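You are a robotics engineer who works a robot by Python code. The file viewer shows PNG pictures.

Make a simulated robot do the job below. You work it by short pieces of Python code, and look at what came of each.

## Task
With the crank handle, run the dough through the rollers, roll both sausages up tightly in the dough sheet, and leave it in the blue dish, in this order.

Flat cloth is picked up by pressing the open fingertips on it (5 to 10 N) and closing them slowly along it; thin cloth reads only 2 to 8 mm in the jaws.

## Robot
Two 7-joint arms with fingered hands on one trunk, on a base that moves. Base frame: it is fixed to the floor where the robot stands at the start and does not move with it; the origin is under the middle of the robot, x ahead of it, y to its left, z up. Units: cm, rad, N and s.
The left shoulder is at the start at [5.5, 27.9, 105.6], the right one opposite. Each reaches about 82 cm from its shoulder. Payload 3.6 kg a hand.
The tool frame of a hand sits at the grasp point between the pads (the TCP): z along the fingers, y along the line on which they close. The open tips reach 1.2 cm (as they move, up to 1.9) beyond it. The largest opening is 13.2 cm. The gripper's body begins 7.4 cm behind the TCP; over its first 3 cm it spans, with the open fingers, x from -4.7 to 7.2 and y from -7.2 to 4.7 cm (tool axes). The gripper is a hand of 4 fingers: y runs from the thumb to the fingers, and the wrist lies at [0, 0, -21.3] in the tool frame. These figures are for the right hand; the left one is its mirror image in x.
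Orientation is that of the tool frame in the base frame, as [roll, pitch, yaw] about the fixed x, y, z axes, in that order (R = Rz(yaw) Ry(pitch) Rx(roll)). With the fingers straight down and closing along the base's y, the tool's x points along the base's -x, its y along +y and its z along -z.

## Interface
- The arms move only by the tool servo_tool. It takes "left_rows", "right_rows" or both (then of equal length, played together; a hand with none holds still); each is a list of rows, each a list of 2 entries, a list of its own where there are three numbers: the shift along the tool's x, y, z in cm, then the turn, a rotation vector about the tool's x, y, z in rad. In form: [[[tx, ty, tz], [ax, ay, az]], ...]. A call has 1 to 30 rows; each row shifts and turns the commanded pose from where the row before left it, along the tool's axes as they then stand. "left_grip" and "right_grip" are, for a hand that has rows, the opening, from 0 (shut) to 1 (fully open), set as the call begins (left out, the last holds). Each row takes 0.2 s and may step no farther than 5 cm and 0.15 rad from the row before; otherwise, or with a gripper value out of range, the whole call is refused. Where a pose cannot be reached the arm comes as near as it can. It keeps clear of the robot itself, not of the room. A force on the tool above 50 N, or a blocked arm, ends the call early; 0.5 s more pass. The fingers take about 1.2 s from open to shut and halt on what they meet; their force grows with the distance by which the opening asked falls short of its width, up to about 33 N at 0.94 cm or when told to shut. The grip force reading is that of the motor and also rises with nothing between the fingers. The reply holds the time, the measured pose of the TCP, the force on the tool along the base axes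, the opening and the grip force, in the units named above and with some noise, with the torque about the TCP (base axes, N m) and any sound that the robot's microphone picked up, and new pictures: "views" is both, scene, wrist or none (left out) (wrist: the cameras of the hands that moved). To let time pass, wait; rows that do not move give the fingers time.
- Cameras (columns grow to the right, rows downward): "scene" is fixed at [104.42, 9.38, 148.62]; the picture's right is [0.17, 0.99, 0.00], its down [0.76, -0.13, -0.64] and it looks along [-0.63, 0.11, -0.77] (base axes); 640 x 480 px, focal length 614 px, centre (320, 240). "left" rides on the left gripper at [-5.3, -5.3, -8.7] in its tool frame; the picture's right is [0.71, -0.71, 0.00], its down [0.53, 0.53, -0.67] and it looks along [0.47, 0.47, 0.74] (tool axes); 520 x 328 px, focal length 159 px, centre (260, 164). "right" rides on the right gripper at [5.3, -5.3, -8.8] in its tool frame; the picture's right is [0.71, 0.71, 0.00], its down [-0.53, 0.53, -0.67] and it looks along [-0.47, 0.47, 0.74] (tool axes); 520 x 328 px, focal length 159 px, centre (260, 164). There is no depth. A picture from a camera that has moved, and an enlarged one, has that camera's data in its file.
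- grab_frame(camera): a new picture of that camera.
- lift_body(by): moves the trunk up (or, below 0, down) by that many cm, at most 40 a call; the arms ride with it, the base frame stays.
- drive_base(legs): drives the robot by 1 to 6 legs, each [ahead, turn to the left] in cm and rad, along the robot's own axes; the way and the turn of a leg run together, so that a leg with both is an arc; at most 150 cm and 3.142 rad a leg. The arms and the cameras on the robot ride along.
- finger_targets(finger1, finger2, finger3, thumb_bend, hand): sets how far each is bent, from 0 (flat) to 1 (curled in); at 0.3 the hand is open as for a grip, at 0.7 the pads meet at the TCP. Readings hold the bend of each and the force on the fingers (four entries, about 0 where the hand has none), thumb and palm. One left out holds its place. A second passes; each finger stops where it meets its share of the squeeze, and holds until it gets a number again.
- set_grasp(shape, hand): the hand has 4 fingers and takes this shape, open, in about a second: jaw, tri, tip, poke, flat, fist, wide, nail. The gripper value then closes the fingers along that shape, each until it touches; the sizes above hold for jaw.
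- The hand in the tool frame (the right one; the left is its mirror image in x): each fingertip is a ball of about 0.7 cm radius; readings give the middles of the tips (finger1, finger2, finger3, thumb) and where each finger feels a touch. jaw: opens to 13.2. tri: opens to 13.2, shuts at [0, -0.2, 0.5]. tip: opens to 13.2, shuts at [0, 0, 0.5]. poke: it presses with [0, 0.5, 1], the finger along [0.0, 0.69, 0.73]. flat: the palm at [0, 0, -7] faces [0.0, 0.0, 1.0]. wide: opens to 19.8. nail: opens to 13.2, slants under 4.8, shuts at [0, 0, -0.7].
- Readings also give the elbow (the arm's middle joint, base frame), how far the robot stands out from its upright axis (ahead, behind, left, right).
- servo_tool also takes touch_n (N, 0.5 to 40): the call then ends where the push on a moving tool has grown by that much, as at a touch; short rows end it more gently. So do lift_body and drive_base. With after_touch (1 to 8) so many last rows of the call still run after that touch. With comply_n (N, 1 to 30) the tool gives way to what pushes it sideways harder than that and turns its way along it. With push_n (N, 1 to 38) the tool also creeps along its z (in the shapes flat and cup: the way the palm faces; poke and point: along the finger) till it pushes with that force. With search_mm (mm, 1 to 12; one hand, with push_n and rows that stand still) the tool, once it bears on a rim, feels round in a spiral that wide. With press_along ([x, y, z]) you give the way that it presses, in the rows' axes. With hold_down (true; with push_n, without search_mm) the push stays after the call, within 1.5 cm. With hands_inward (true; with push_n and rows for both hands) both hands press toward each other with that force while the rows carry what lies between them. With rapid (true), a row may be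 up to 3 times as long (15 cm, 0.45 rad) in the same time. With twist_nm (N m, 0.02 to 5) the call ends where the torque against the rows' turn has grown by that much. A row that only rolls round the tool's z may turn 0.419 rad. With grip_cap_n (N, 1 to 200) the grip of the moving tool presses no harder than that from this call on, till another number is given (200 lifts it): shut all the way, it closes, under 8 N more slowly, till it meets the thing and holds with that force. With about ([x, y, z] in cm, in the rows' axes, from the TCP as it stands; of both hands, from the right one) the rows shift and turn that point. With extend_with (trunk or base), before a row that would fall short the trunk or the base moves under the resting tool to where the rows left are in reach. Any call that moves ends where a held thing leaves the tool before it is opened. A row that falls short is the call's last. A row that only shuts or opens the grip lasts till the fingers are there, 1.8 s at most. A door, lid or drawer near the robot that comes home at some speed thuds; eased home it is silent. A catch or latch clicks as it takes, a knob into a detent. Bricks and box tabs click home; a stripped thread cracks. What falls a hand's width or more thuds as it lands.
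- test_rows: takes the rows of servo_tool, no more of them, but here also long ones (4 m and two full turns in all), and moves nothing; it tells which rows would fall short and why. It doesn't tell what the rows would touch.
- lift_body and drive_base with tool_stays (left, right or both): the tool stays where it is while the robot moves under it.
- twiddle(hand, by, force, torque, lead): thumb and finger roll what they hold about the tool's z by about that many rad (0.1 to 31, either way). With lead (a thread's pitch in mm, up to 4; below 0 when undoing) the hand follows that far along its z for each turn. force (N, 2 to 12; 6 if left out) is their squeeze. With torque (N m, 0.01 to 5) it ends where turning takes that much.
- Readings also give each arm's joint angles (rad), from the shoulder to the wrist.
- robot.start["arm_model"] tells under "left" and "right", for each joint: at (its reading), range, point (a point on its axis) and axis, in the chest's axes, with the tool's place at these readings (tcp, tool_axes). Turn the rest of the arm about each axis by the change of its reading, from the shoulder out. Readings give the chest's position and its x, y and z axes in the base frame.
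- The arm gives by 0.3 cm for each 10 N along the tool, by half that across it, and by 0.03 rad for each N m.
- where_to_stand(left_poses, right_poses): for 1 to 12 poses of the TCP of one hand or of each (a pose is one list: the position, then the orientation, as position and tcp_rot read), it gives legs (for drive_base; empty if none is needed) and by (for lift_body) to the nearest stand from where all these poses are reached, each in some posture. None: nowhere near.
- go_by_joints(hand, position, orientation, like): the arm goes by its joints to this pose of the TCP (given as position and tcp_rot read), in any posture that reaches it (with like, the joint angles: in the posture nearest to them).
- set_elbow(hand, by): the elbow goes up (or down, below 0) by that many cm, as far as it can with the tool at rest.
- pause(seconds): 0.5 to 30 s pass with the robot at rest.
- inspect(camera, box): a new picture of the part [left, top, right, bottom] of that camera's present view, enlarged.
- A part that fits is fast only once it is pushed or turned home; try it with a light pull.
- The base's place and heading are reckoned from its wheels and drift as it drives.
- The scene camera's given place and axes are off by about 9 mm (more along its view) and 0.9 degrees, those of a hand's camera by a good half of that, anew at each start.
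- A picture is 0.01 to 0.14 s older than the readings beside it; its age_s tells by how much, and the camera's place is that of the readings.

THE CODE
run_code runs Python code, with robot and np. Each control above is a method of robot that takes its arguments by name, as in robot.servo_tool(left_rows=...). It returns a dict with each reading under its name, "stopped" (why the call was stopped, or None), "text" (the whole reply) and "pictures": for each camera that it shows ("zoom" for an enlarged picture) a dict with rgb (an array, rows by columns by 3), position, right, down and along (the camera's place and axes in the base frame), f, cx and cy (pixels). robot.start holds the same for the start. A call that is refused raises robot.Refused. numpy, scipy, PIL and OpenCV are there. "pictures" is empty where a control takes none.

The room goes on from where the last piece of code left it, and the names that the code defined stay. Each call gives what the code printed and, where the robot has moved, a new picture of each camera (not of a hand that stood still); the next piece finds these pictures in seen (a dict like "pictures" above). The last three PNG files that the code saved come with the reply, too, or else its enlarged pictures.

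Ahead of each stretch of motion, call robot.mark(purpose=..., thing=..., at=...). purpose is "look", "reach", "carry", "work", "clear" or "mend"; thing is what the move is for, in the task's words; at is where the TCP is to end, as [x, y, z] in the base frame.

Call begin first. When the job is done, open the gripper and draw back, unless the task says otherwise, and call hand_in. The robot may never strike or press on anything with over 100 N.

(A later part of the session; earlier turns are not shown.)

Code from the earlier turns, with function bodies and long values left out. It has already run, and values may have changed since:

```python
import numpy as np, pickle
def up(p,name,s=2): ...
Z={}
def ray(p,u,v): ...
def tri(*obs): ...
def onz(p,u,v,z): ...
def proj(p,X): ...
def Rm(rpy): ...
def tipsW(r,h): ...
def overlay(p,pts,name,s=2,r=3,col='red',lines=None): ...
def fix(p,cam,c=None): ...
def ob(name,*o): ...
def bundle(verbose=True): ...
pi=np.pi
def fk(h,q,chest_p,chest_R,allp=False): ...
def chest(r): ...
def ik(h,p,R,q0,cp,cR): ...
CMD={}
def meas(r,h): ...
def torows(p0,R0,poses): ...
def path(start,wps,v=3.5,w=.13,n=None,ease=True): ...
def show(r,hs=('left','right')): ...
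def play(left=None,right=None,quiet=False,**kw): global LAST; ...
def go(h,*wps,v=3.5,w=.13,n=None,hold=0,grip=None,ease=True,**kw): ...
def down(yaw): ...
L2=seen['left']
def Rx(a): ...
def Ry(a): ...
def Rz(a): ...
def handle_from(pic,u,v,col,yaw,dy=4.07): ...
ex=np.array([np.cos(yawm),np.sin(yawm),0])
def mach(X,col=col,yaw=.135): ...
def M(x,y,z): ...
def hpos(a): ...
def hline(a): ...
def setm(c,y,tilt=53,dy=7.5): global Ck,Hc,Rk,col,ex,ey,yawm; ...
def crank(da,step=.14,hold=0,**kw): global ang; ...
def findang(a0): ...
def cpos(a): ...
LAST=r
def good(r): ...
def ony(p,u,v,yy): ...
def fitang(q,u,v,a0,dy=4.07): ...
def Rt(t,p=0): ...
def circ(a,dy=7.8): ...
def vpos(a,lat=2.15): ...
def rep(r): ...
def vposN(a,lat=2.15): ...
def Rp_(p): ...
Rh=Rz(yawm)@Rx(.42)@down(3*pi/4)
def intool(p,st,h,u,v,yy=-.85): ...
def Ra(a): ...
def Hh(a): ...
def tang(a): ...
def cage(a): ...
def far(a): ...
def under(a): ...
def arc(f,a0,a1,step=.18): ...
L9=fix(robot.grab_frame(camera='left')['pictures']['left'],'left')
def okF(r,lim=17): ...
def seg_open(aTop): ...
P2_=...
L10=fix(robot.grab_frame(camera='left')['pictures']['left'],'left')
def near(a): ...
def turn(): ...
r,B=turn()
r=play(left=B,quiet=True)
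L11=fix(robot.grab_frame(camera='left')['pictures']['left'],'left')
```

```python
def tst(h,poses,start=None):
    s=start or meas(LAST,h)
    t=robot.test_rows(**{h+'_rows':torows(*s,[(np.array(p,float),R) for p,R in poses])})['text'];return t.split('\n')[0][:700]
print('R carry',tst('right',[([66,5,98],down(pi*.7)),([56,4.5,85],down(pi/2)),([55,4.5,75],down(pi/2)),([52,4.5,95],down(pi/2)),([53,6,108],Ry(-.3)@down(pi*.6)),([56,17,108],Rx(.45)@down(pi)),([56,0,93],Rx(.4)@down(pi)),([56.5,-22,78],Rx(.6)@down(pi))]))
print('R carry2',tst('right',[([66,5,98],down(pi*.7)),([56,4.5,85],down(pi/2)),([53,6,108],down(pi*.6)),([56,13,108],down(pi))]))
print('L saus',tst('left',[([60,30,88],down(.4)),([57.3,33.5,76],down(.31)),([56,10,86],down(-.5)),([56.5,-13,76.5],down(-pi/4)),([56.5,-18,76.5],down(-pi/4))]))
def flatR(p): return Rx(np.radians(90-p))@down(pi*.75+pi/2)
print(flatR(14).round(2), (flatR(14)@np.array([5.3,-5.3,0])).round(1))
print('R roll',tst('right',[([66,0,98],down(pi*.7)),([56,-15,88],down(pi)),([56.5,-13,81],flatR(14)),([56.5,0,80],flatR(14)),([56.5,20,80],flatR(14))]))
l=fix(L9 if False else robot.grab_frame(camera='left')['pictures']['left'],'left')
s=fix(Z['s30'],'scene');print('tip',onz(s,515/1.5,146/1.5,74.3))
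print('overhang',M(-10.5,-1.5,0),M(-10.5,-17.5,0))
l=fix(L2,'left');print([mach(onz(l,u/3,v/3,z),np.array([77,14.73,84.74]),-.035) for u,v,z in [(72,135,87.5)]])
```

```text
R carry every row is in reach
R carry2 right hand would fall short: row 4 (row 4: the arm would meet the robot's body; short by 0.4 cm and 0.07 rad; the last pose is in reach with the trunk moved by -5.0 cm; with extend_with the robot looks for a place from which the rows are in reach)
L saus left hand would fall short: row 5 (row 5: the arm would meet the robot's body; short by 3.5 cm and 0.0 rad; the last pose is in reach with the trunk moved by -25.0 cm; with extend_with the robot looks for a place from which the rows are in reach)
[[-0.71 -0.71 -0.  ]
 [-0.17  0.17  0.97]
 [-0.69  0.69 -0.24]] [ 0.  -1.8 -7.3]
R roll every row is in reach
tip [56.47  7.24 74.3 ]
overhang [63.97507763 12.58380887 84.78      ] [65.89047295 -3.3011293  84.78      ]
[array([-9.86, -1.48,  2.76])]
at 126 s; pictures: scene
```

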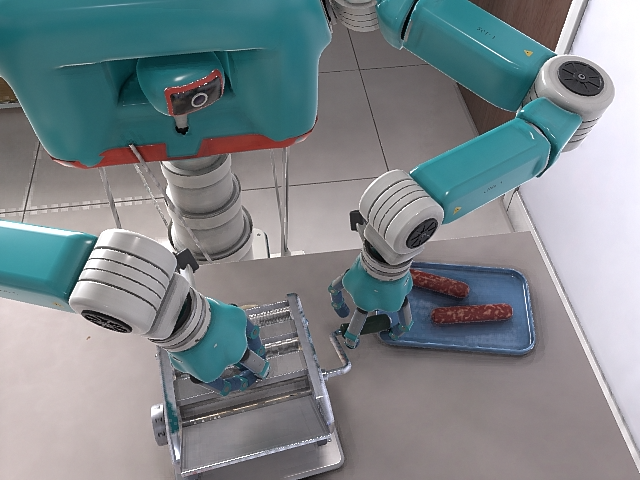

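```python
pm=np.array(LAST['right_position']);CMD['right']=(pm-[0,0,1.5],Rh)
CMD['left']=meas(LAST,'left')
RA=down(np.radians(18))
robot.mark(purpose='clear',thing='crank handle and pasta machine',at=[59,32,89])
pl=path(CMD['left'],[(CMD['left'][0]+[-.7,.3,4.5],CMD['left'][1]),([58.5,32.5,89],RA)],v=2.5)
pr=path(CMD['right'],[(pm+[-.5,0,3.5],Rh),([66,3,97],Rz(.1)@Rx(.2)@down(.62*pi))],v=2.5,n=len(pl))
r=play(left=pl,right=pr,left_grip=.4)
for h in('left','right'): CMD[h]=meas(r,h)
r=robot.set_grasp(shape='tip',hand='right');LAST=r;print(r['right_fingertips'],r['right_bend'])
Rg=down(pi/2+.05)
robot.mark(purpose='reach',thing='dough sheet',at=[54,4.5,84])
r=go('right',([56,4,93],Rg),([53.5,4.5,84],Rg),v=2.3,grip=.3)
print(r['right_fingertips'],r['right_joint angles'])
```

```text
t 129.3 stopped: None
  left [58.65, 32.55, 89.17] [-3.137, -0.002, 0.316] F [-0.6, 0.9, -0.1] T [-0.04, 0.02, -0.02] w 5.29 gf 0.0 ff [0.0, 0.0, 0.0, 0.1, 0.0, 0.0]
  right [65.86, 2.79, 96.5] [3.067, -0.181, 2.057] F [0.3, 0.4, 0.5] T [0.0, 0.0, -0.03] w 0.0 gf 33.7 ff [0.0, 0.0, 0.1, 0.1, 0.0, 0.0]
   | left joints allow a turn about the tool's z of: [2.793, -3.142]
   | right joints allow a turn about the tool's z of: [2.094, -3.84]
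[[8.98, 0.04, -0.29], [0.0, 6.52, 0.83], [-8.74, -0.01, -0.38], [0.03, -6.93, 0.77]] [0.13, 0.34, 0.13, 0.32]
t 133.0 stopped: None
  right [53.31, 4.69, 83.8] [-3.139, -0.005, 1.625] F [-0.2, 0.3, 0.9] T [0.01, -0.01, -0.04] w 4.04 gf 0.0 ff [0.0, 0.0, 0.1, 0.0, 0.0, 0.1]
   | right joints allow a turn about the tool's z of: [1.222, -4.712]
[[9.19, -0.03, -0.58], [0.0, 2.71, 0.5], [-9.0, 0.05, -0.45], [0.02, -2.73, 0.48]] [1.587, 0.276, -1.239, 1.847, 1.51, -1.618, 1.819]
at 133 s; pictures: scene, right, left
```

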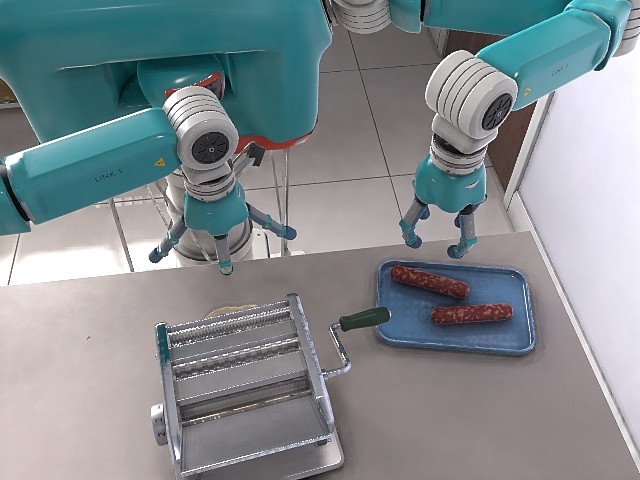

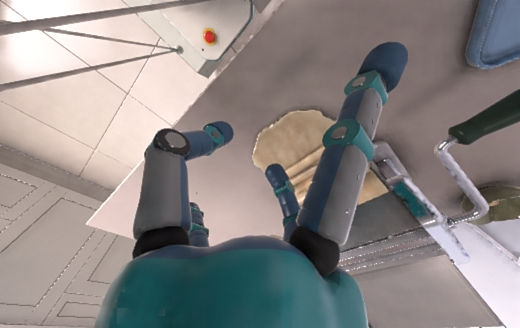

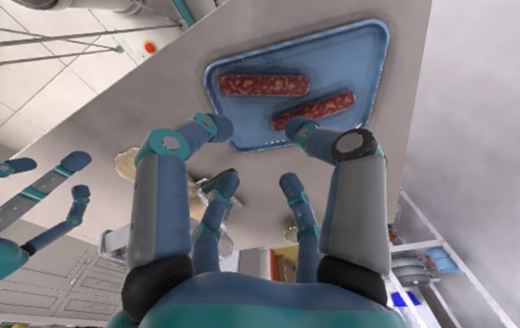

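```python
R10=seen['right'];L12=seen['left'];stA=LAST
Z['r10']=robot.inspect(camera='right',box=[230,85,450,235])['pictures']['zoom']
Z['s31']=robot.inspect(camera='scene',box=[190,280,310,330])['pictures']['zoom']
b=fix(Z['r10'],'right');s=fix(Z['s31'],'scene')
grid=[[[x,y,74.3] for y in (-2,12)] for x in (56,58,60,62,64)]+[[[x,y,74.3] for x in (56,64)] for y in (0,4,8)]
overlay(b,[],'a.png',3,lines=grid);overlay(s,[],'b.png',2,lines=grid)
```

```text
at 133 s; pictures: a.png, b.png
```

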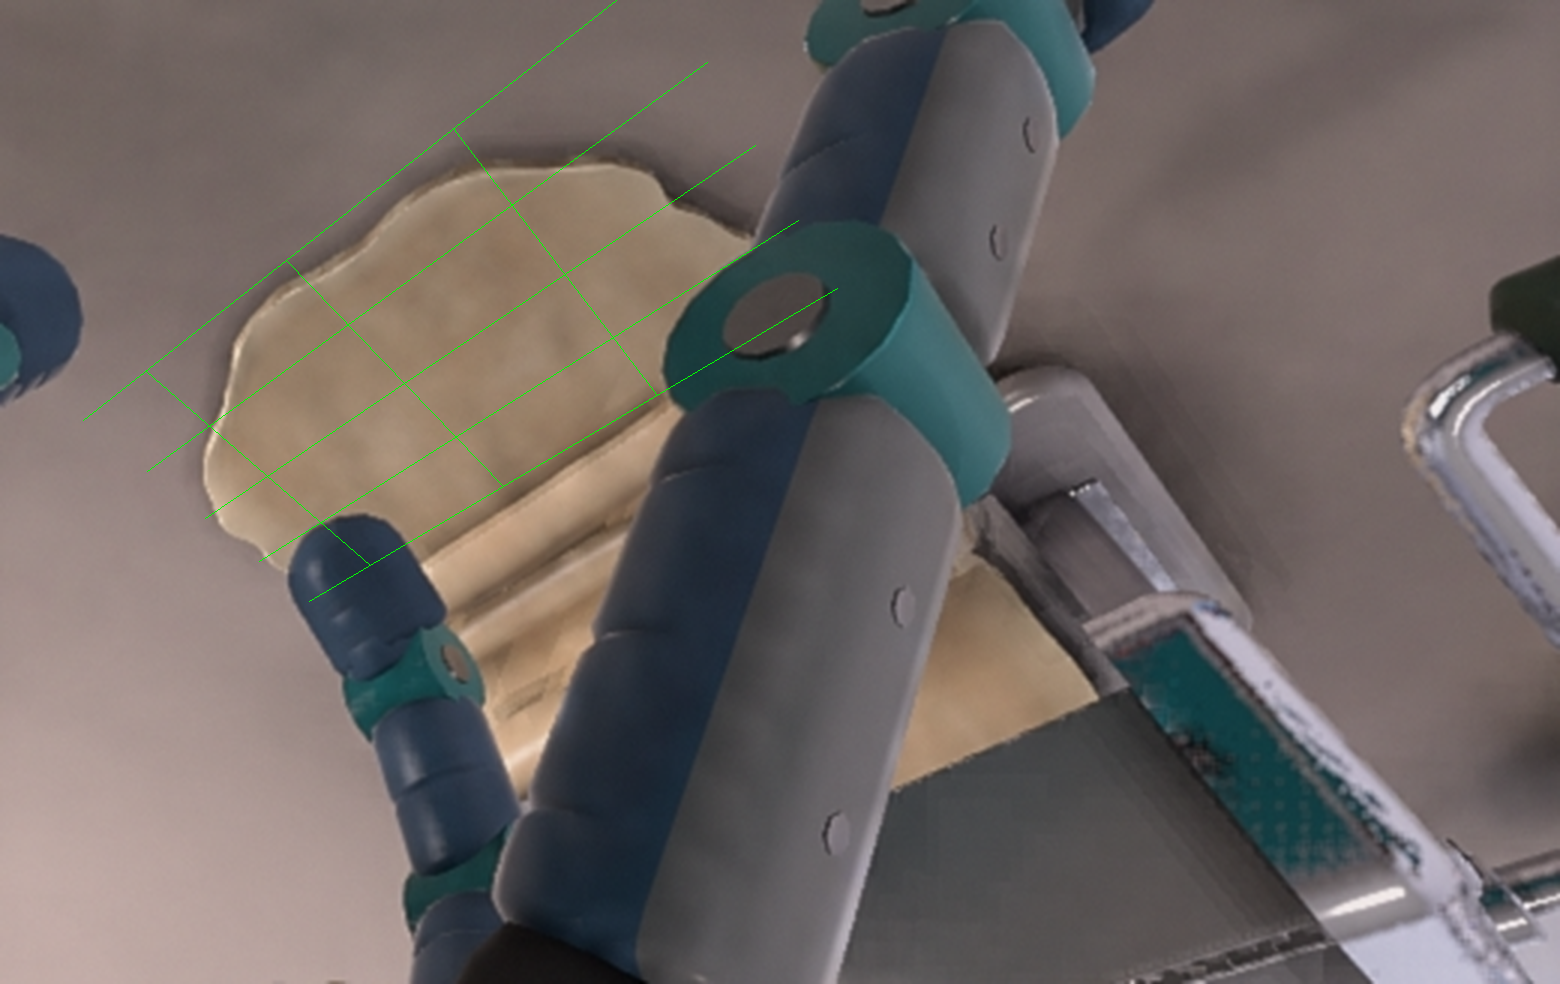

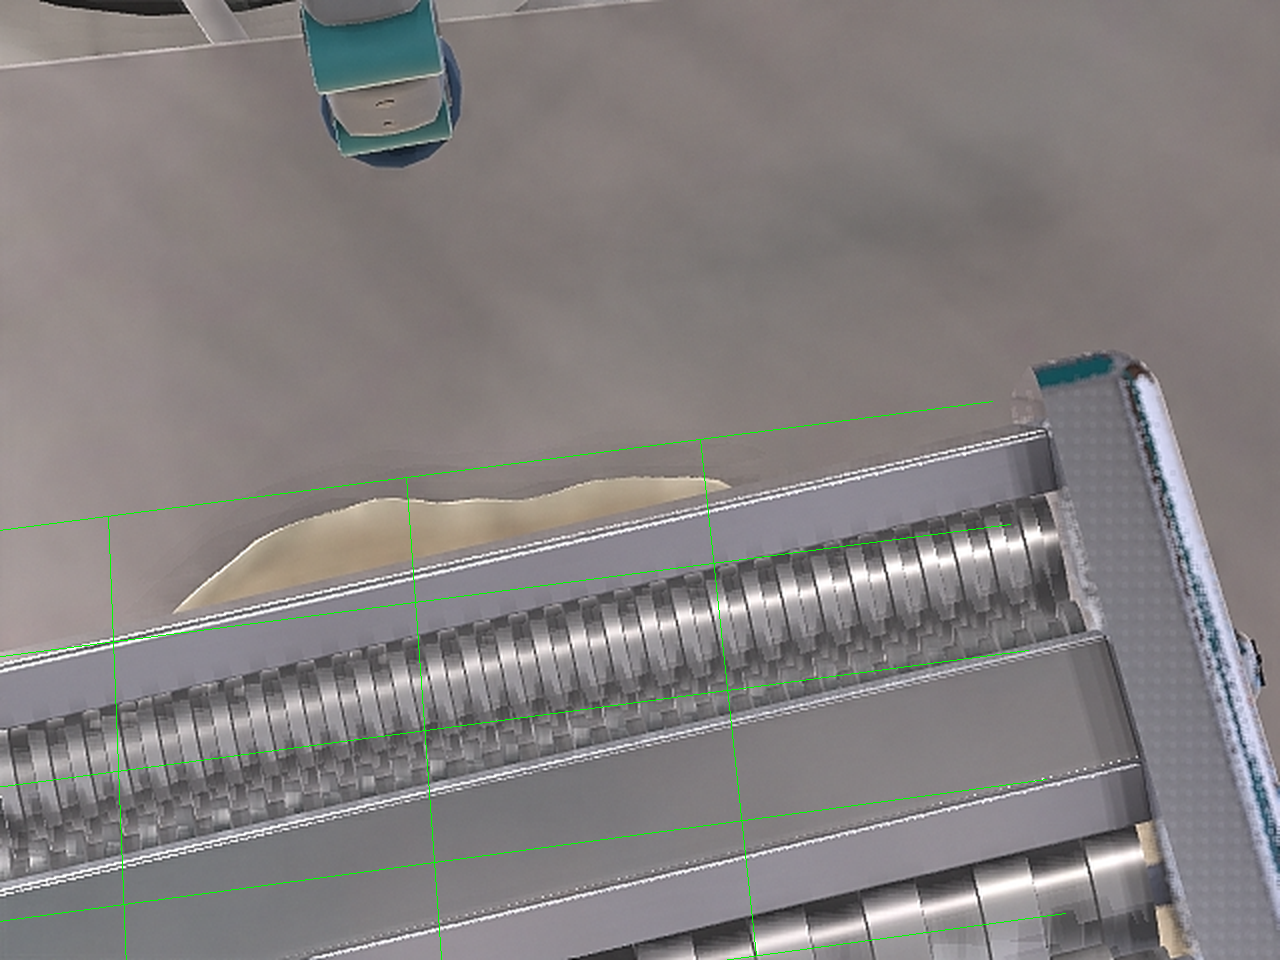

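```python
print([onz(b,890/3,795/3,z) for z in (82,83,84)],[onz(b,1190/3,605/3,z) for z in (82,83,84)])
CMD['right']=meas(LAST,'right')
th=np.array([0,-2.73,.48]);Rg12=Ry(-np.radians(12))@Rg
robot.mark(purpose='reach',thing='dough sheet',at=list(np.array([57.3,4.9,75.])-Rg12@th))
r=go('right',(np.array([55.5,4.8,78.5])-Rg12@th,Rg12),(np.array([57.3,4.9,75.7])-Rg12@th,Rg12),v=2.2)
print(tipsW(r,'right').round(2))
assert np.abs(r['right_contact_force']).max()<3
r=go('right',(CMD['right'][0]-[0,0,1.2],Rg12),n=6,ease=False,touch_n=3)
print(tipsW(r,'right').round(2))
```

```text
[array([69.07,  7.84, 82.  ]), array([67.17,  8.06, 83.  ]), array([65.28,  8.27, 84.  ])] [array([66.78, 13.3 , 82.  ]), array([65.08, 13.03, 83.  ]), array([63.39, 12.75, 84.  ])]
t 134.6 stopped: None
  right [60.14, 4.94, 76.88] [2.927, 0.017, 1.619] F [0.6, -0.3, -0.6] T [-0.01, 0.0, 0.02] w 4.06 gf 0.1 ff [0.0, 0.0, 0.1, 0.0, 0.0, 0.1]
   | right joints allow a turn about the tool's z of: [1.571, -4.712]
[[59.54 14.12 77.28]
 [62.89  5.07 76.97]
 [60.45 -4.36 77.65]
 [57.58  4.82 75.83]]
t 136.6 stopped: stopped in row 6 (right hand): the force on the tool changed by as much as was asked; the commanded pose now lies on the row's line, as far along as the tool got
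  right [60.02, 4.9, 76.05] [2.929, 0.018, 1.621] F [-1.2, 0.5, 1.6] T [0.01, 0.05, 0.01] w 3.91 gf 0.0 ff [0.0, 0.0, 0.1, 0.1, 0.1, 0.1]
   | right joints allow a turn about the tool's z of: [1.571, -4.712]
   | stopped in row 6 (right hand): the force on the tool changed by as much as was asked; the commanded pose now lies on the row's line, as far along as the tool got
[[59.41 14.08 76.45]
 [62.77  5.04 76.13]
 [60.35 -4.4  76.83]
 [57.59  4.68 75.08]]
at 137 s; pictures: scene, right
```

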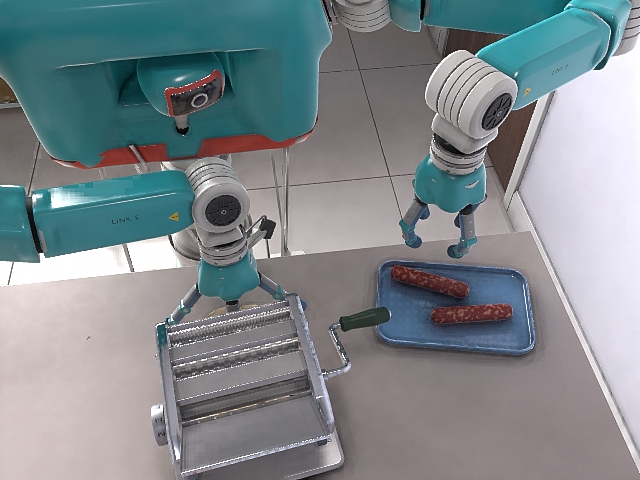

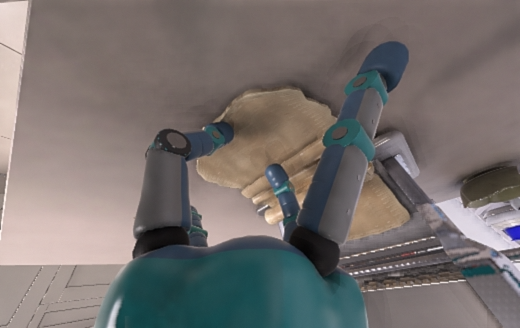

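```python
tt=tipsW(LAST,'right')[3]
robot.mark(purpose='work',thing='dough sheet',at=[55.7,4.7,75.5])
ps=[]
for s_ in (.08,.22,.38,.54,.7,.84,.95,1.):
    R=Ry(-np.radians(12*(1-s_)))@Rg;ps.append((tt+[-4.6*s_,0,0]-R@th,R))
r=play(right=ps,push_n=4,press_along=[float(x) for x in (Ry(-.1)@Rg).T@[0,0,-1.]])
print(tipsW(r,'right').round(2))
Z['r11']=robot.inspect(camera='right',box=[160,50,420,214])['pictures']['zoom'];up(Z['r11'],'a.png',2.5)
up(robot.inspect(camera='scene',box=[150,240,320,345])['pictures']['zoom'],'b.png',1.5)
```

```text
t 138.7 stopped: None
  right [55.9, 4.77, 75.56] [-3.139, -0.001, 1.621] F [1.9, 0.5, 3.4] T [0.01, -0.04, -0.01] w 4.07 gf 0.1 ff [0.0, 0.1, 0.1, 0.1, 0.0, 0.0]
   | right joints allow a turn about the tool's z of: [1.396, -4.712]
[[55.41 13.95 76.15]
 [58.61  4.91 75.05]
 [56.32 -4.47 76.26]
 [53.04  4.68 74.94]]
at 139 s; pictures: scene, right, a.png, b.png
```

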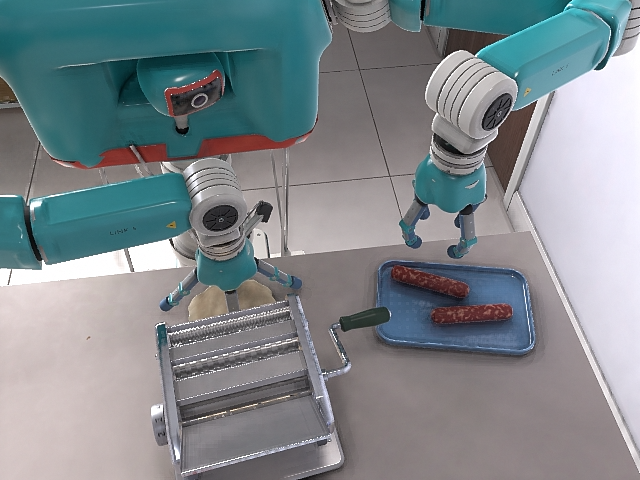

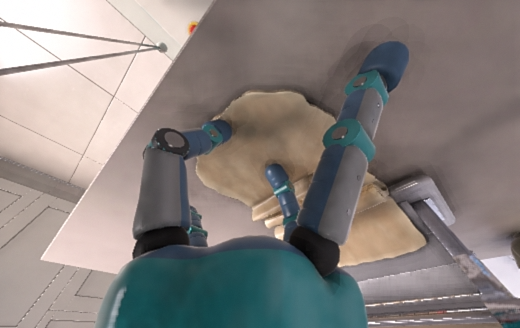

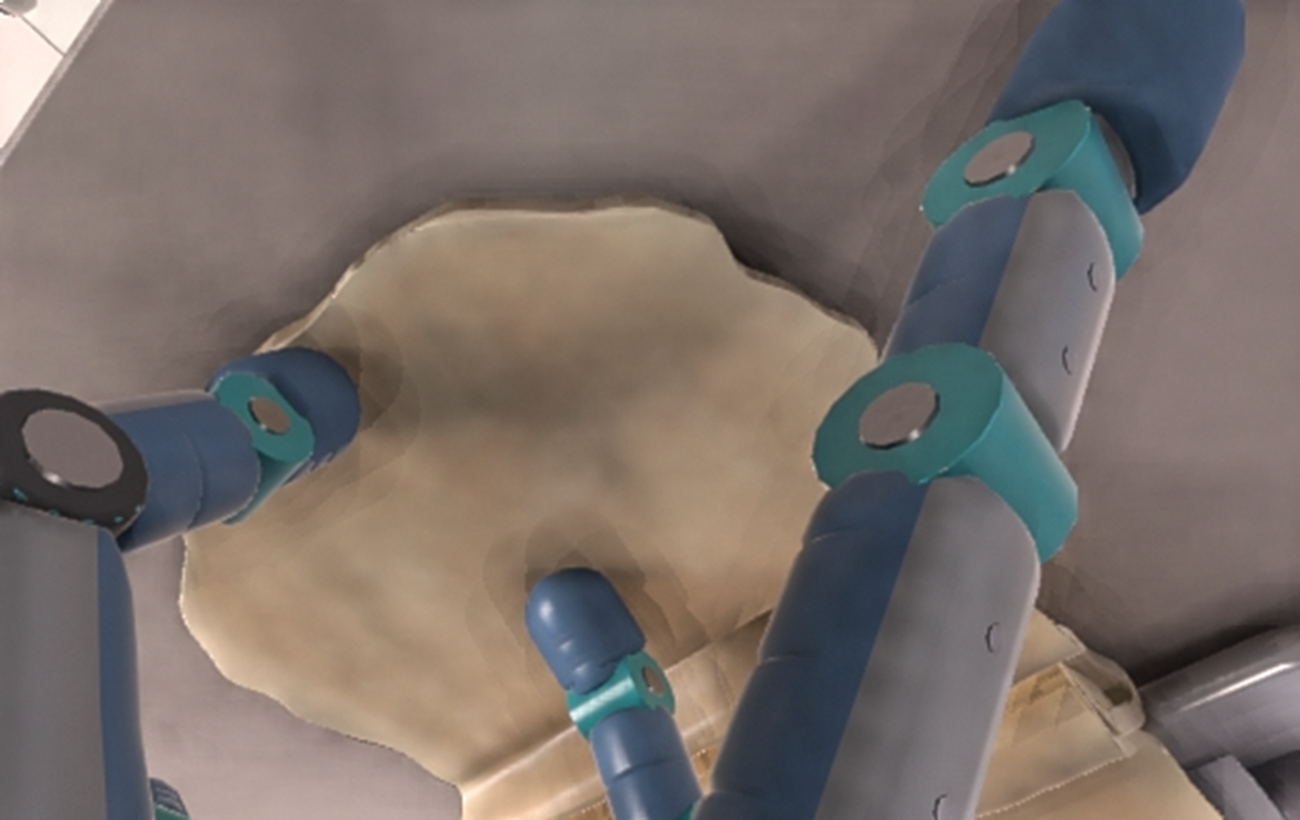

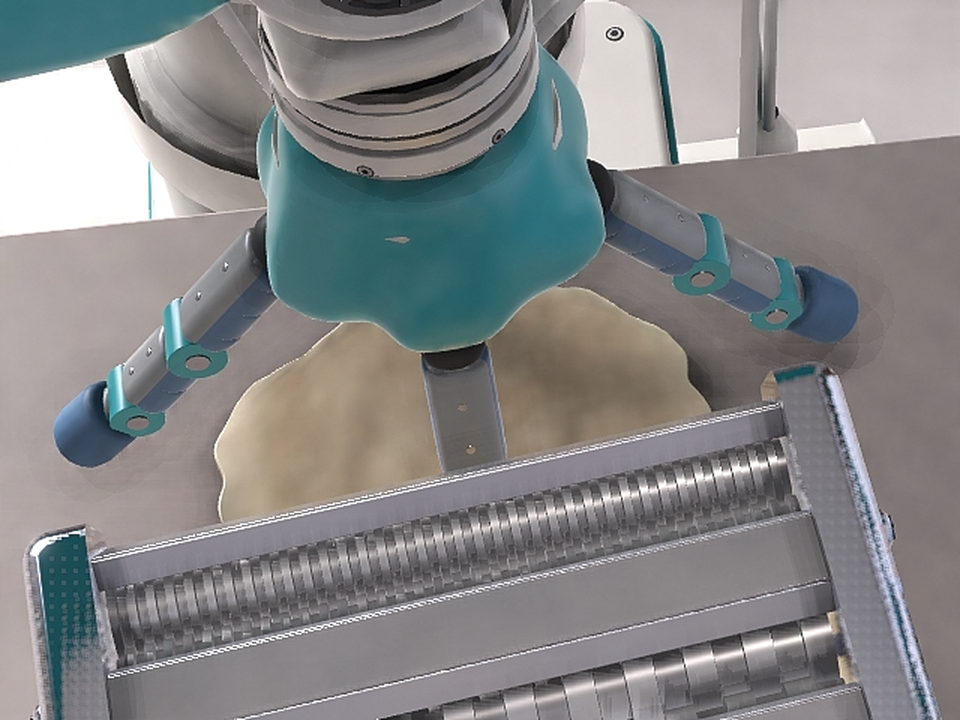

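```python
CMD['right']=meas(LAST,'right')
robot.mark(purpose='reach',thing='dough sheet',at=LAST['right_position'])
r=play(right=[CMD['right']]*2,push_n=6,quiet=True);print(r['right_contact_force'],r['right_position'])
r=play(right=[CMD['right']]*12,push_n=6,right_grip=0,grip_cap_n=10)
print(tipsW(r,'right').round(2),r['right_fingertips'])
Z['r12']=robot.inspect(camera='right',box=[160,50,420,214])['pictures']['zoom'];up(Z['r12'],'a.png',2.5)
up(robot.inspect(camera='scene',box=[150,240,320,345])['pictures']['zoom'],'b.png',1.5)
```

```text
[0.2, -1.8, 5.7] [55.95, 4.78, 75.55]
t 142.1 stopped: None
  right [55.85, 4.91, 75.29] [3.141, -0.002, 1.622] F [-0.1, 1.3, 3.7] T [0.01, -0.02, 0.02] w 0.97 gf 10.0 ff [0.0, 0.0, 0.0, 0.1, 0.1, 0.0]
   | right joints allow a turn about the tool's z of: [1.571, -4.712]
[[55.38 13.25 75.34]
 [57.64  5.03 74.86]
 [56.24 -3.37 75.05]
 [56.06  5.01 74.96]] [[8.35, -0.04, -0.03], [0.03, 1.79, 0.43], [-8.29, -0.03, 0.22], [0.09, 0.21, 0.33]]
at 142 s; pictures: scene, right, a.png, b.png
```

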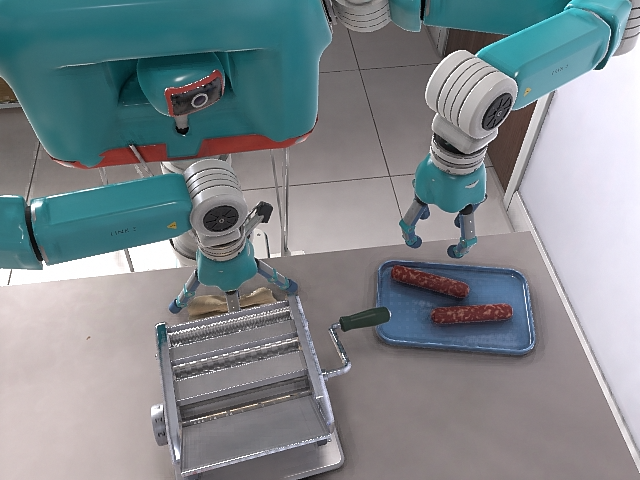

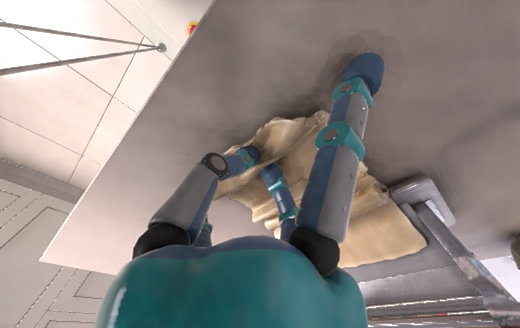

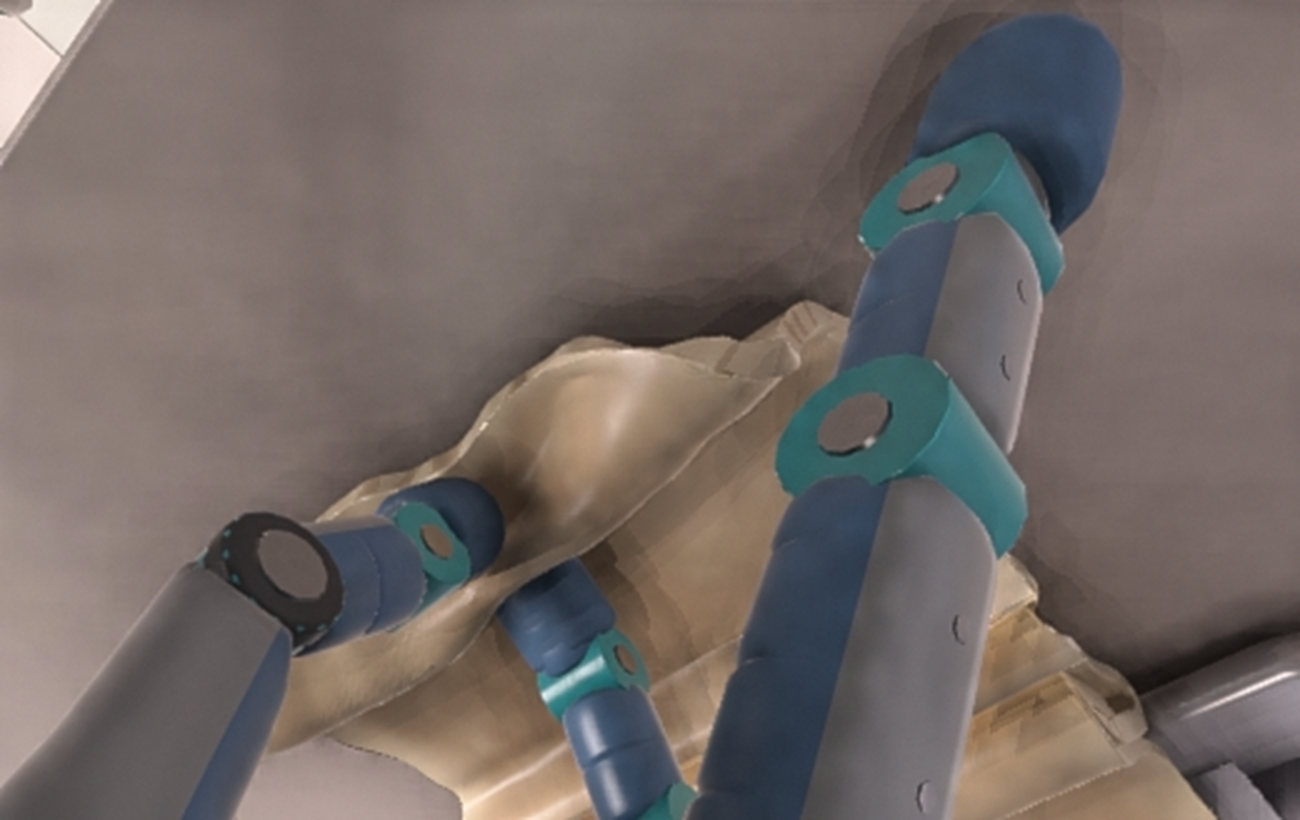

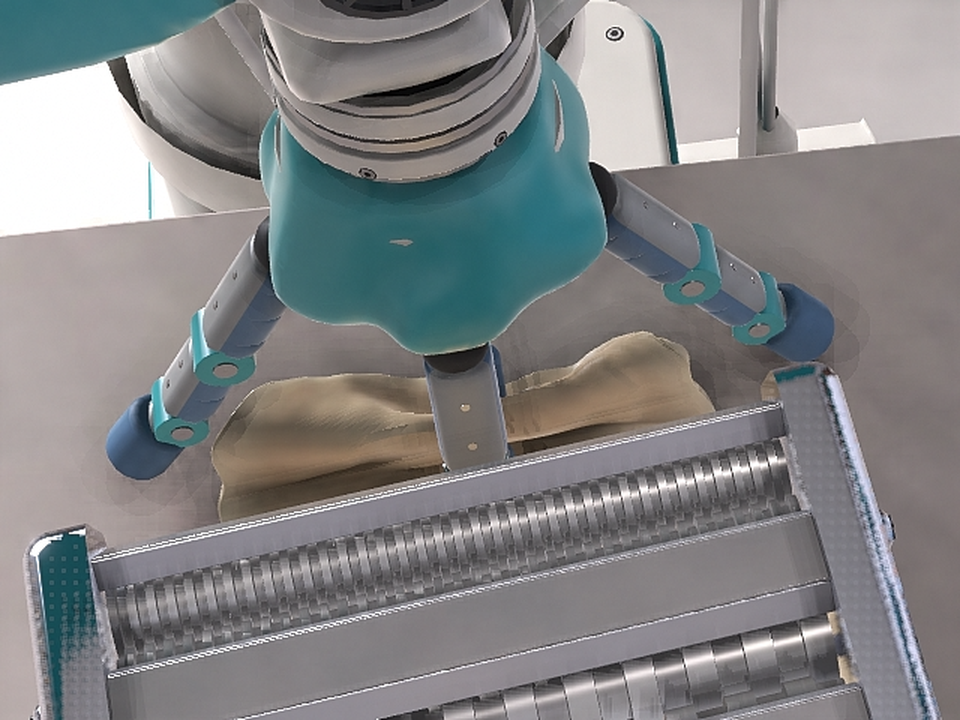

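```python
CMD['right']=meas(LAST,'right')
robot.mark(purpose='carry',thing='dough sheet',at=[52,4.9,86])
r=go('right',([55.3,4.9,79],Rg),([52,4.9,86.5],Rg),v=1.2)
print(r['right_fingertips'])
up(robot.inspect(camera='scene',box=[130,200,330,350])['pictures']['zoom'],'b.png',1.5)
up(robot.grab_frame(camera='left')['pictures']['left'],'c.png',2)
up(robot.inspect(camera='right',box=[160,50,420,214])['pictures']['zoom'],'a.png',2)
```

```text
t 144.9 stopped: None
  right [52.07, 4.91, 86.48] [-3.138, 0.001, 1.62] F [0.7, 0.5, -1.2] T [-0.03, -0.02, -0.02] w 0.93 gf 10.2 ff [0.0, 0.0, 0.0, 0.0, 0.1, 0.1]
   | right joints allow a turn about the tool's z of: [1.047, -4.887]
[[8.27, -0.02, 0.18], [0.03, 1.79, 0.43], [-8.26, -0.01, 0.08], [0.09, 0.21, 0.33]]
at 145 s; pictures: scene, right, b.png, c.png, a.png
```

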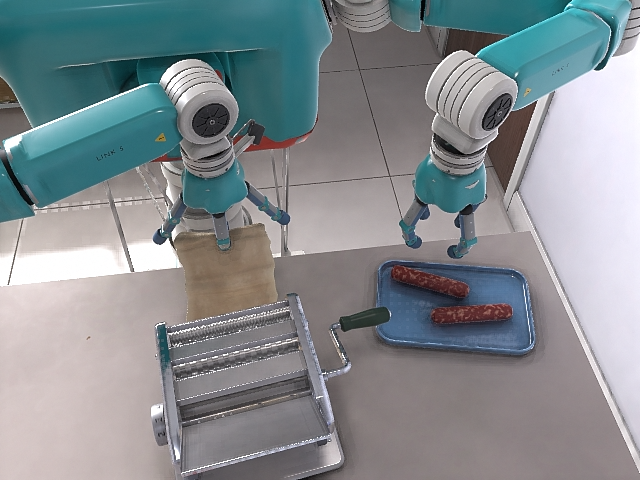

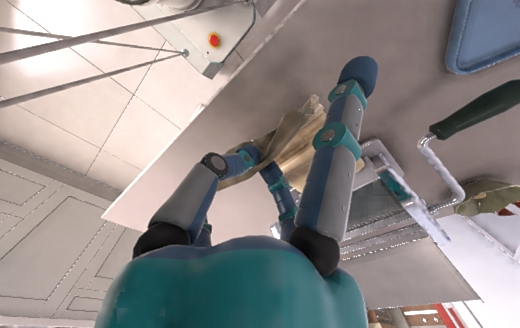

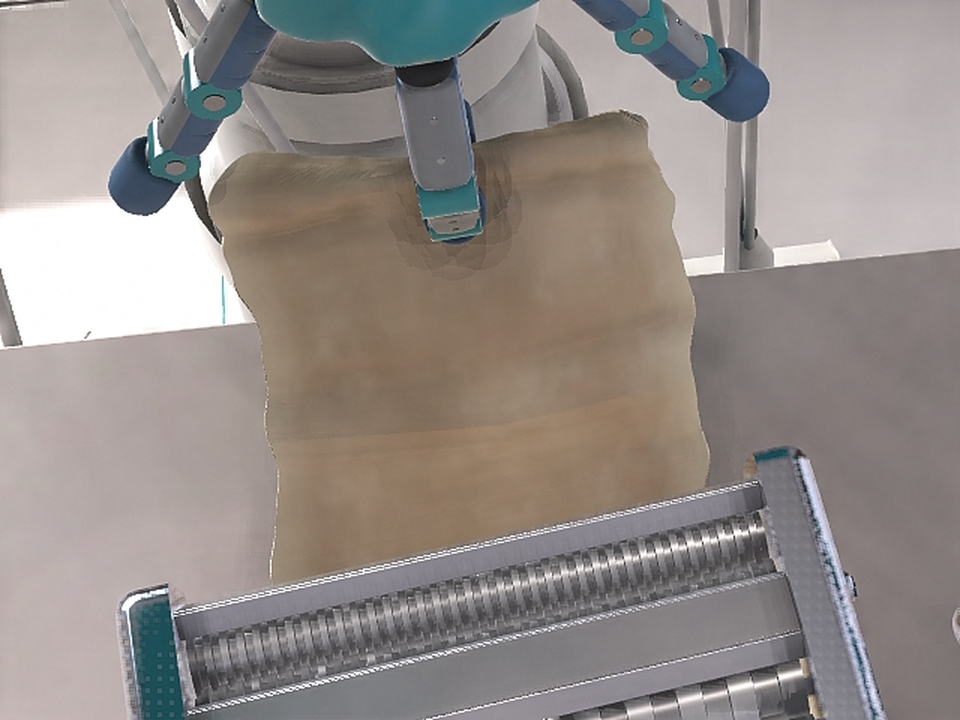

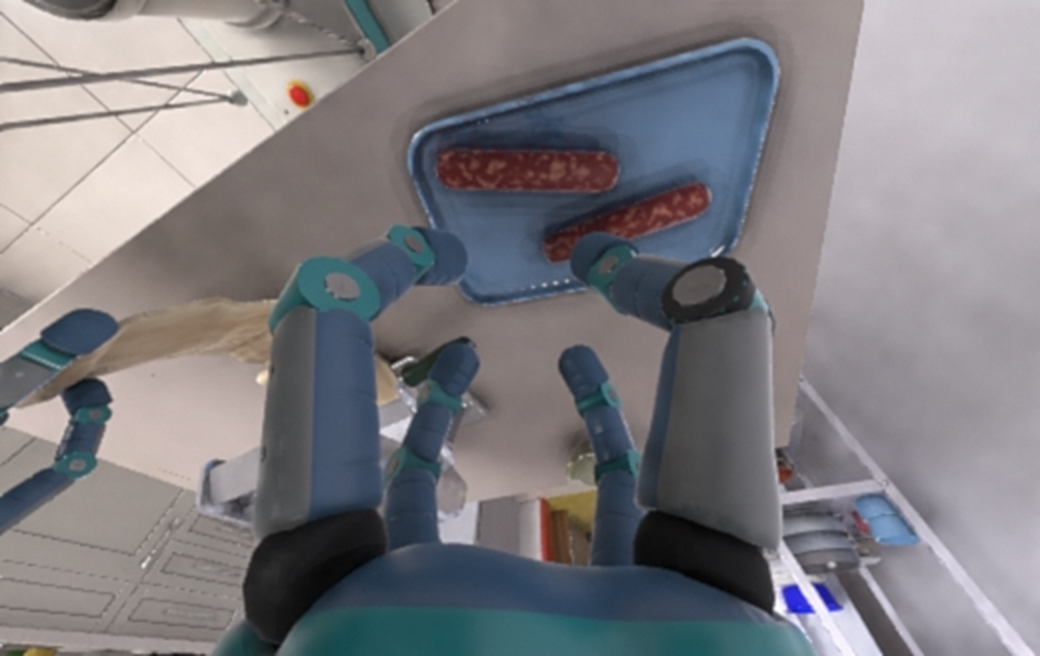

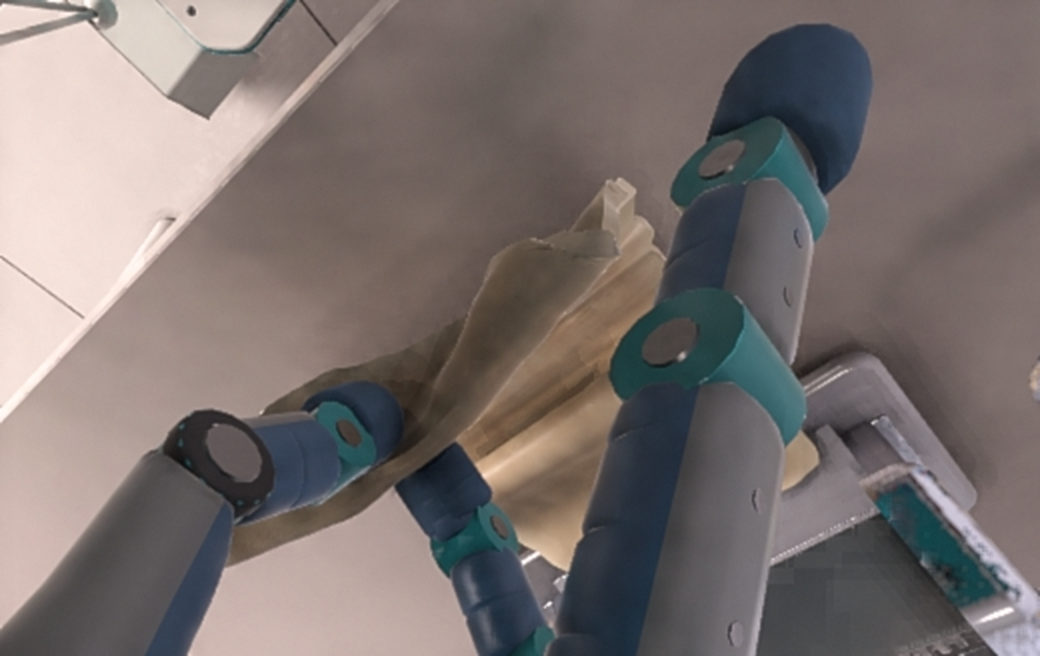

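```python
def RS(a,tau): return down(a)@Rx(-tau)
robot.mark(purpose='carry',thing='dough sheet',at=[53.5,5,103])
r=go('right',([52,5,95],RS(pi/2+.05,.12)),([53.5,5,103],RS(pi/2+.05,.28)),v=1.6)
print(r['right_fingertips'],r['right_joint angles'])
up(robot.inspect(camera='scene',box=[110,110,350,350])['pictures']['zoom'],'b.png',1.8)
up(robot.inspect(camera='left',box=[0,100,230,260])['pictures']['zoom'],'c.png',2)
up(robot.inspect(camera='right',box=[160,20,420,184])['pictures']['zoom'],'a.png',2)
```

```text
t 147.7 stopped: None
  right [53.49, 4.87, 102.76] [2.862, -0.003, 1.614] F [-0.6, 0.1, -2.1] T [0.01, 0.02, 0.01] w 0.89 gf 9.8 ff [0.0, 0.0, 0.0, 0.1, 0.1, 0.1]
   | right joints allow a turn about the tool's z of: [1.745, -4.887]
[[8.27, -0.02, 0.18], [0.03, 1.79, 0.43], [-8.28, -0.01, 0.13], [0.09, 0.21, 0.33]] [2.04, 0.384, -1.068, 1.852, 1.744, -1.744, 1.895]
at 148 s; pictures: scene, right, b.png, c.png, a.png
```

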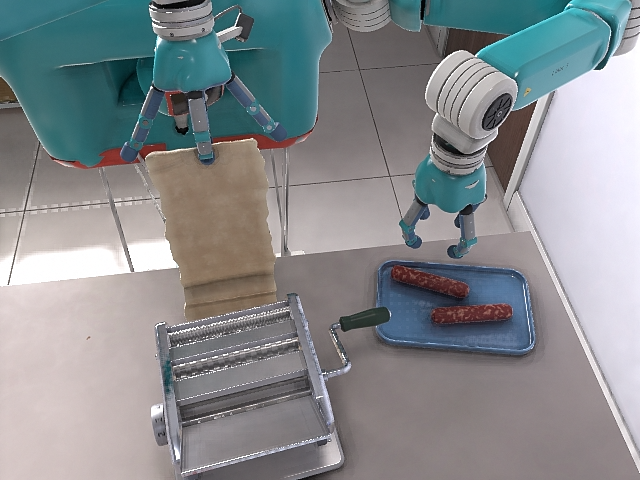

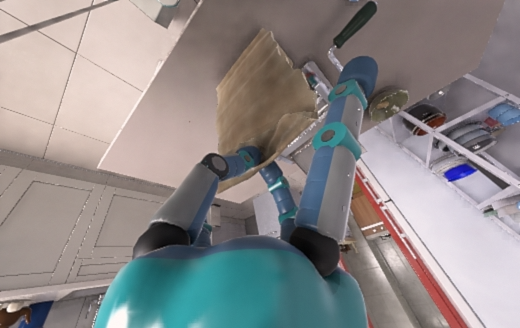

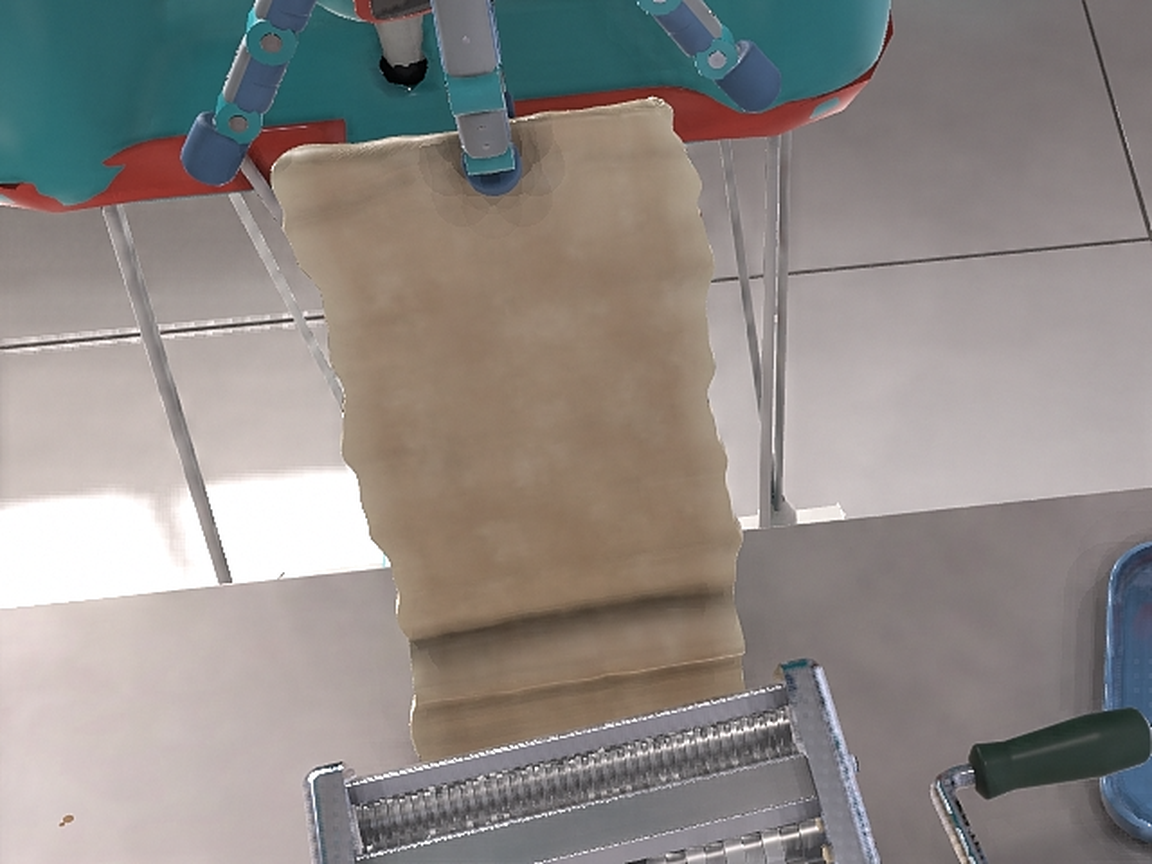

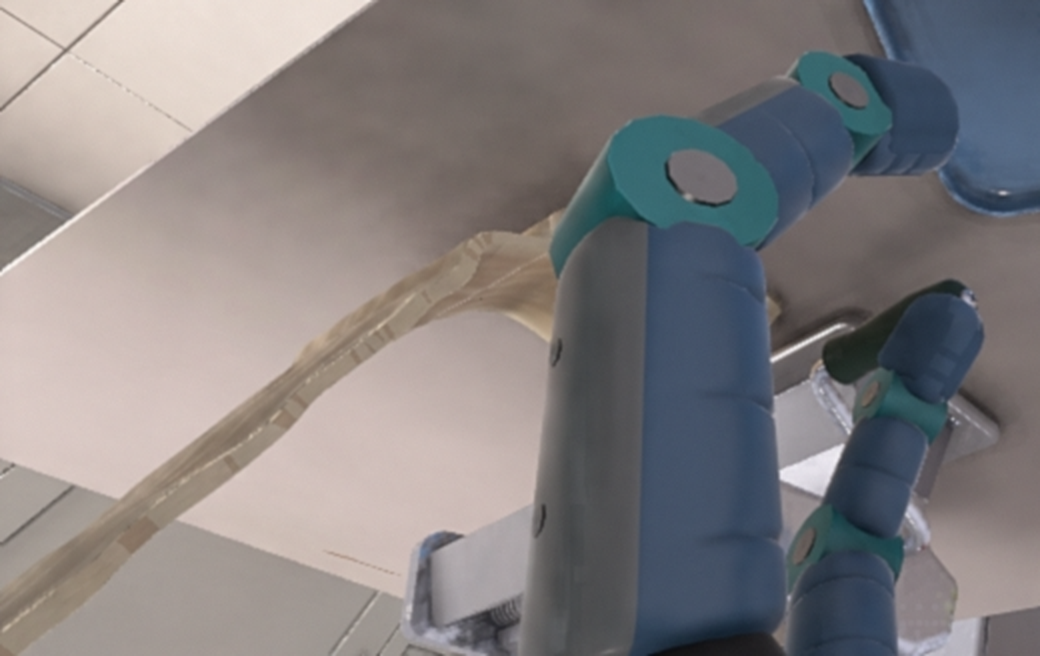

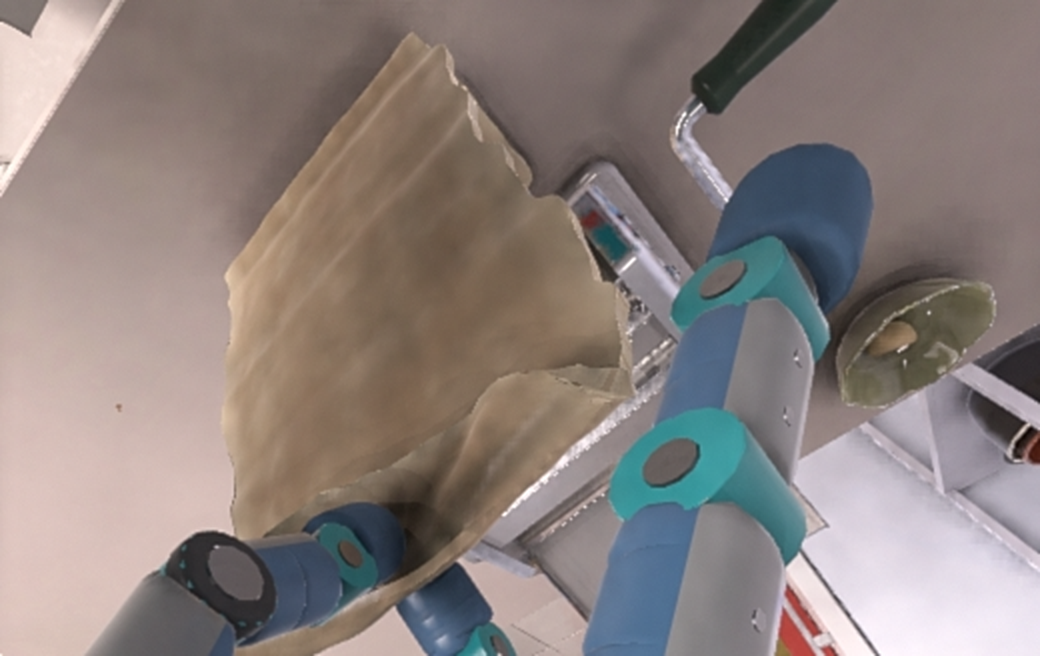

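```python
l=fix(robot.inspect(camera='left',box=[0,100,230,260])['pictures']['zoom'],'left')
print('tail',onz(l,778/2,305/2,74.3))
print([ony(l,u/2,v/2,-3.6)+[0,0,0] for u,v in [(5,625),(230,462),(400,310),(480,240),(545,245)]])
def onY(p,u,v,y):
    o,d=ray(p,u,v);return (o+d*(y-o[1])/d[1]).round(2)
print([onY(l,u/2,v/2,11.3) for u,v in [(5,625),(230,462),(400,310),(480,240),(545,245)]])
for yt in (16,20):
  for tau in (.5,.7):
    print(yt,tau,tst('right',[([54,6,112],RS(pi/2+.3,.45)),([55.5,yt-4,116],RS(pi*.85,tau)),([55.5,yt,116],RS(pi,tau)),([55.5,yt-18,98],RS(pi,tau)),([55.5,yt-40,78],RS(pi,.6))]))
for yy in (-13,-16,-19):
  for t in (0,.2,.35):
    print(yy,t,tst('left',[([56,10,86],down(-.5)),([56,yy,76.5],Rx(-t)@down(-pi/4))]))
```

```text
tail [66.49 11.86 74.3 ]
[array([-19.77,  -3.6 ,   7.83]), array([-19.17,  -3.6 ,   3.71]), array([-19.04,  -3.6 ,  -1.91]), array([-18.91,  -3.6 ,  -5.59]), array([-17.29,  -3.6 ,  -6.9 ])]
[array([54.8 , 11.3 , 92.97]), array([55.37, 11.3 , 89.12]), array([55.49, 11.3 , 83.89]), array([55.61, 11.3 , 80.45]), array([57.15, 11.3 , 79.09])]
16 0.5 every row is in reach
16 0.7 every row is in reach
20 0.5 every row is in reach
20 0.7 every row is in reach
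-13 0 left hand would fall short: row 1, 2 (row 1: the arm would meet the other arm; short by 5.7 cm and 0.209 rad; the last pose is in reach with the trunk moved by 5.0 cm; with extend_with the robot looks for a place from which the rows are in reach)
-13 0.2 left hand would fall short: row 1, 2 (row 1: the arm would meet the other arm; short by 5.7 cm and 0.209 rad; another posture of the arm reaches the last pose; with extend_with the robot looks for a place from which the rows are in reach)
-13 0.35 left hand would fall short: row 1, 2 (row 1: the arm would meet the other arm; short by 5.7 cm and 0.209 rad; another posture of the arm reaches the last pose; with extend_with the robot looks for a place from which the rows are in reach)
-16 0 left hand would fall short: row 1, 2 (row 1: the arm would meet the other arm; short by 5.7 cm and 0.209 rad; no clear posture reaches the last pose from here; it does with the tool turned by [-0.262, 0.0, 0.0] rad about the base axes; with extend_with the robot looks for a place from which the rows are in reach)
-16 0.2 left hand would fall short: row 1, 2 (row 1: the arm would meet the other arm; short by 5.7 cm and 0.209 rad; another posture of the arm reaches the last pose; with extend_with the robot looks for a place from which the rows are in reach)
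-16 0.35 left hand would fall short: row 1, 2 (row 1: the arm would meet the other arm; short by 5.7 cm and 0.209 rad; another posture of the arm reaches the last pose; with extend_with the robot looks for a place from which the rows are in reach)
-19 0 left hand would fall short: row 1, 2 (row 1: the arm would meet the other arm; short by 5.7 cm and 0.209 rad; no clear posture reaches the last pose from here; it does with the tool turned by [-0.367, -0.367, 0.0] rad about the base axes; with extend_with the robot looks for a place from which the rows are in reach)
-19 0.2 left hand would fall short: row 1, 2 (row 1: the arm would meet the other arm; short by 5.7 cm and 0.209 rad; no clear posture reaches the last pose from here; it does with the tool turned by [-0.192, -0.175, 0.035] rad about the base axes; with extend_with the robot looks for a place from which the rows are in reach)
-19 0.35 left hand would fall short: row 1, 2 (row 1: the arm would meet the other arm; short by 5.7 cm and 0.209 rad; another posture of the arm reaches the last pose; with extend_with the robot looks for a place from which the rows are in reach)
at 148 s; pictures: scene, 230_zoom.png
```

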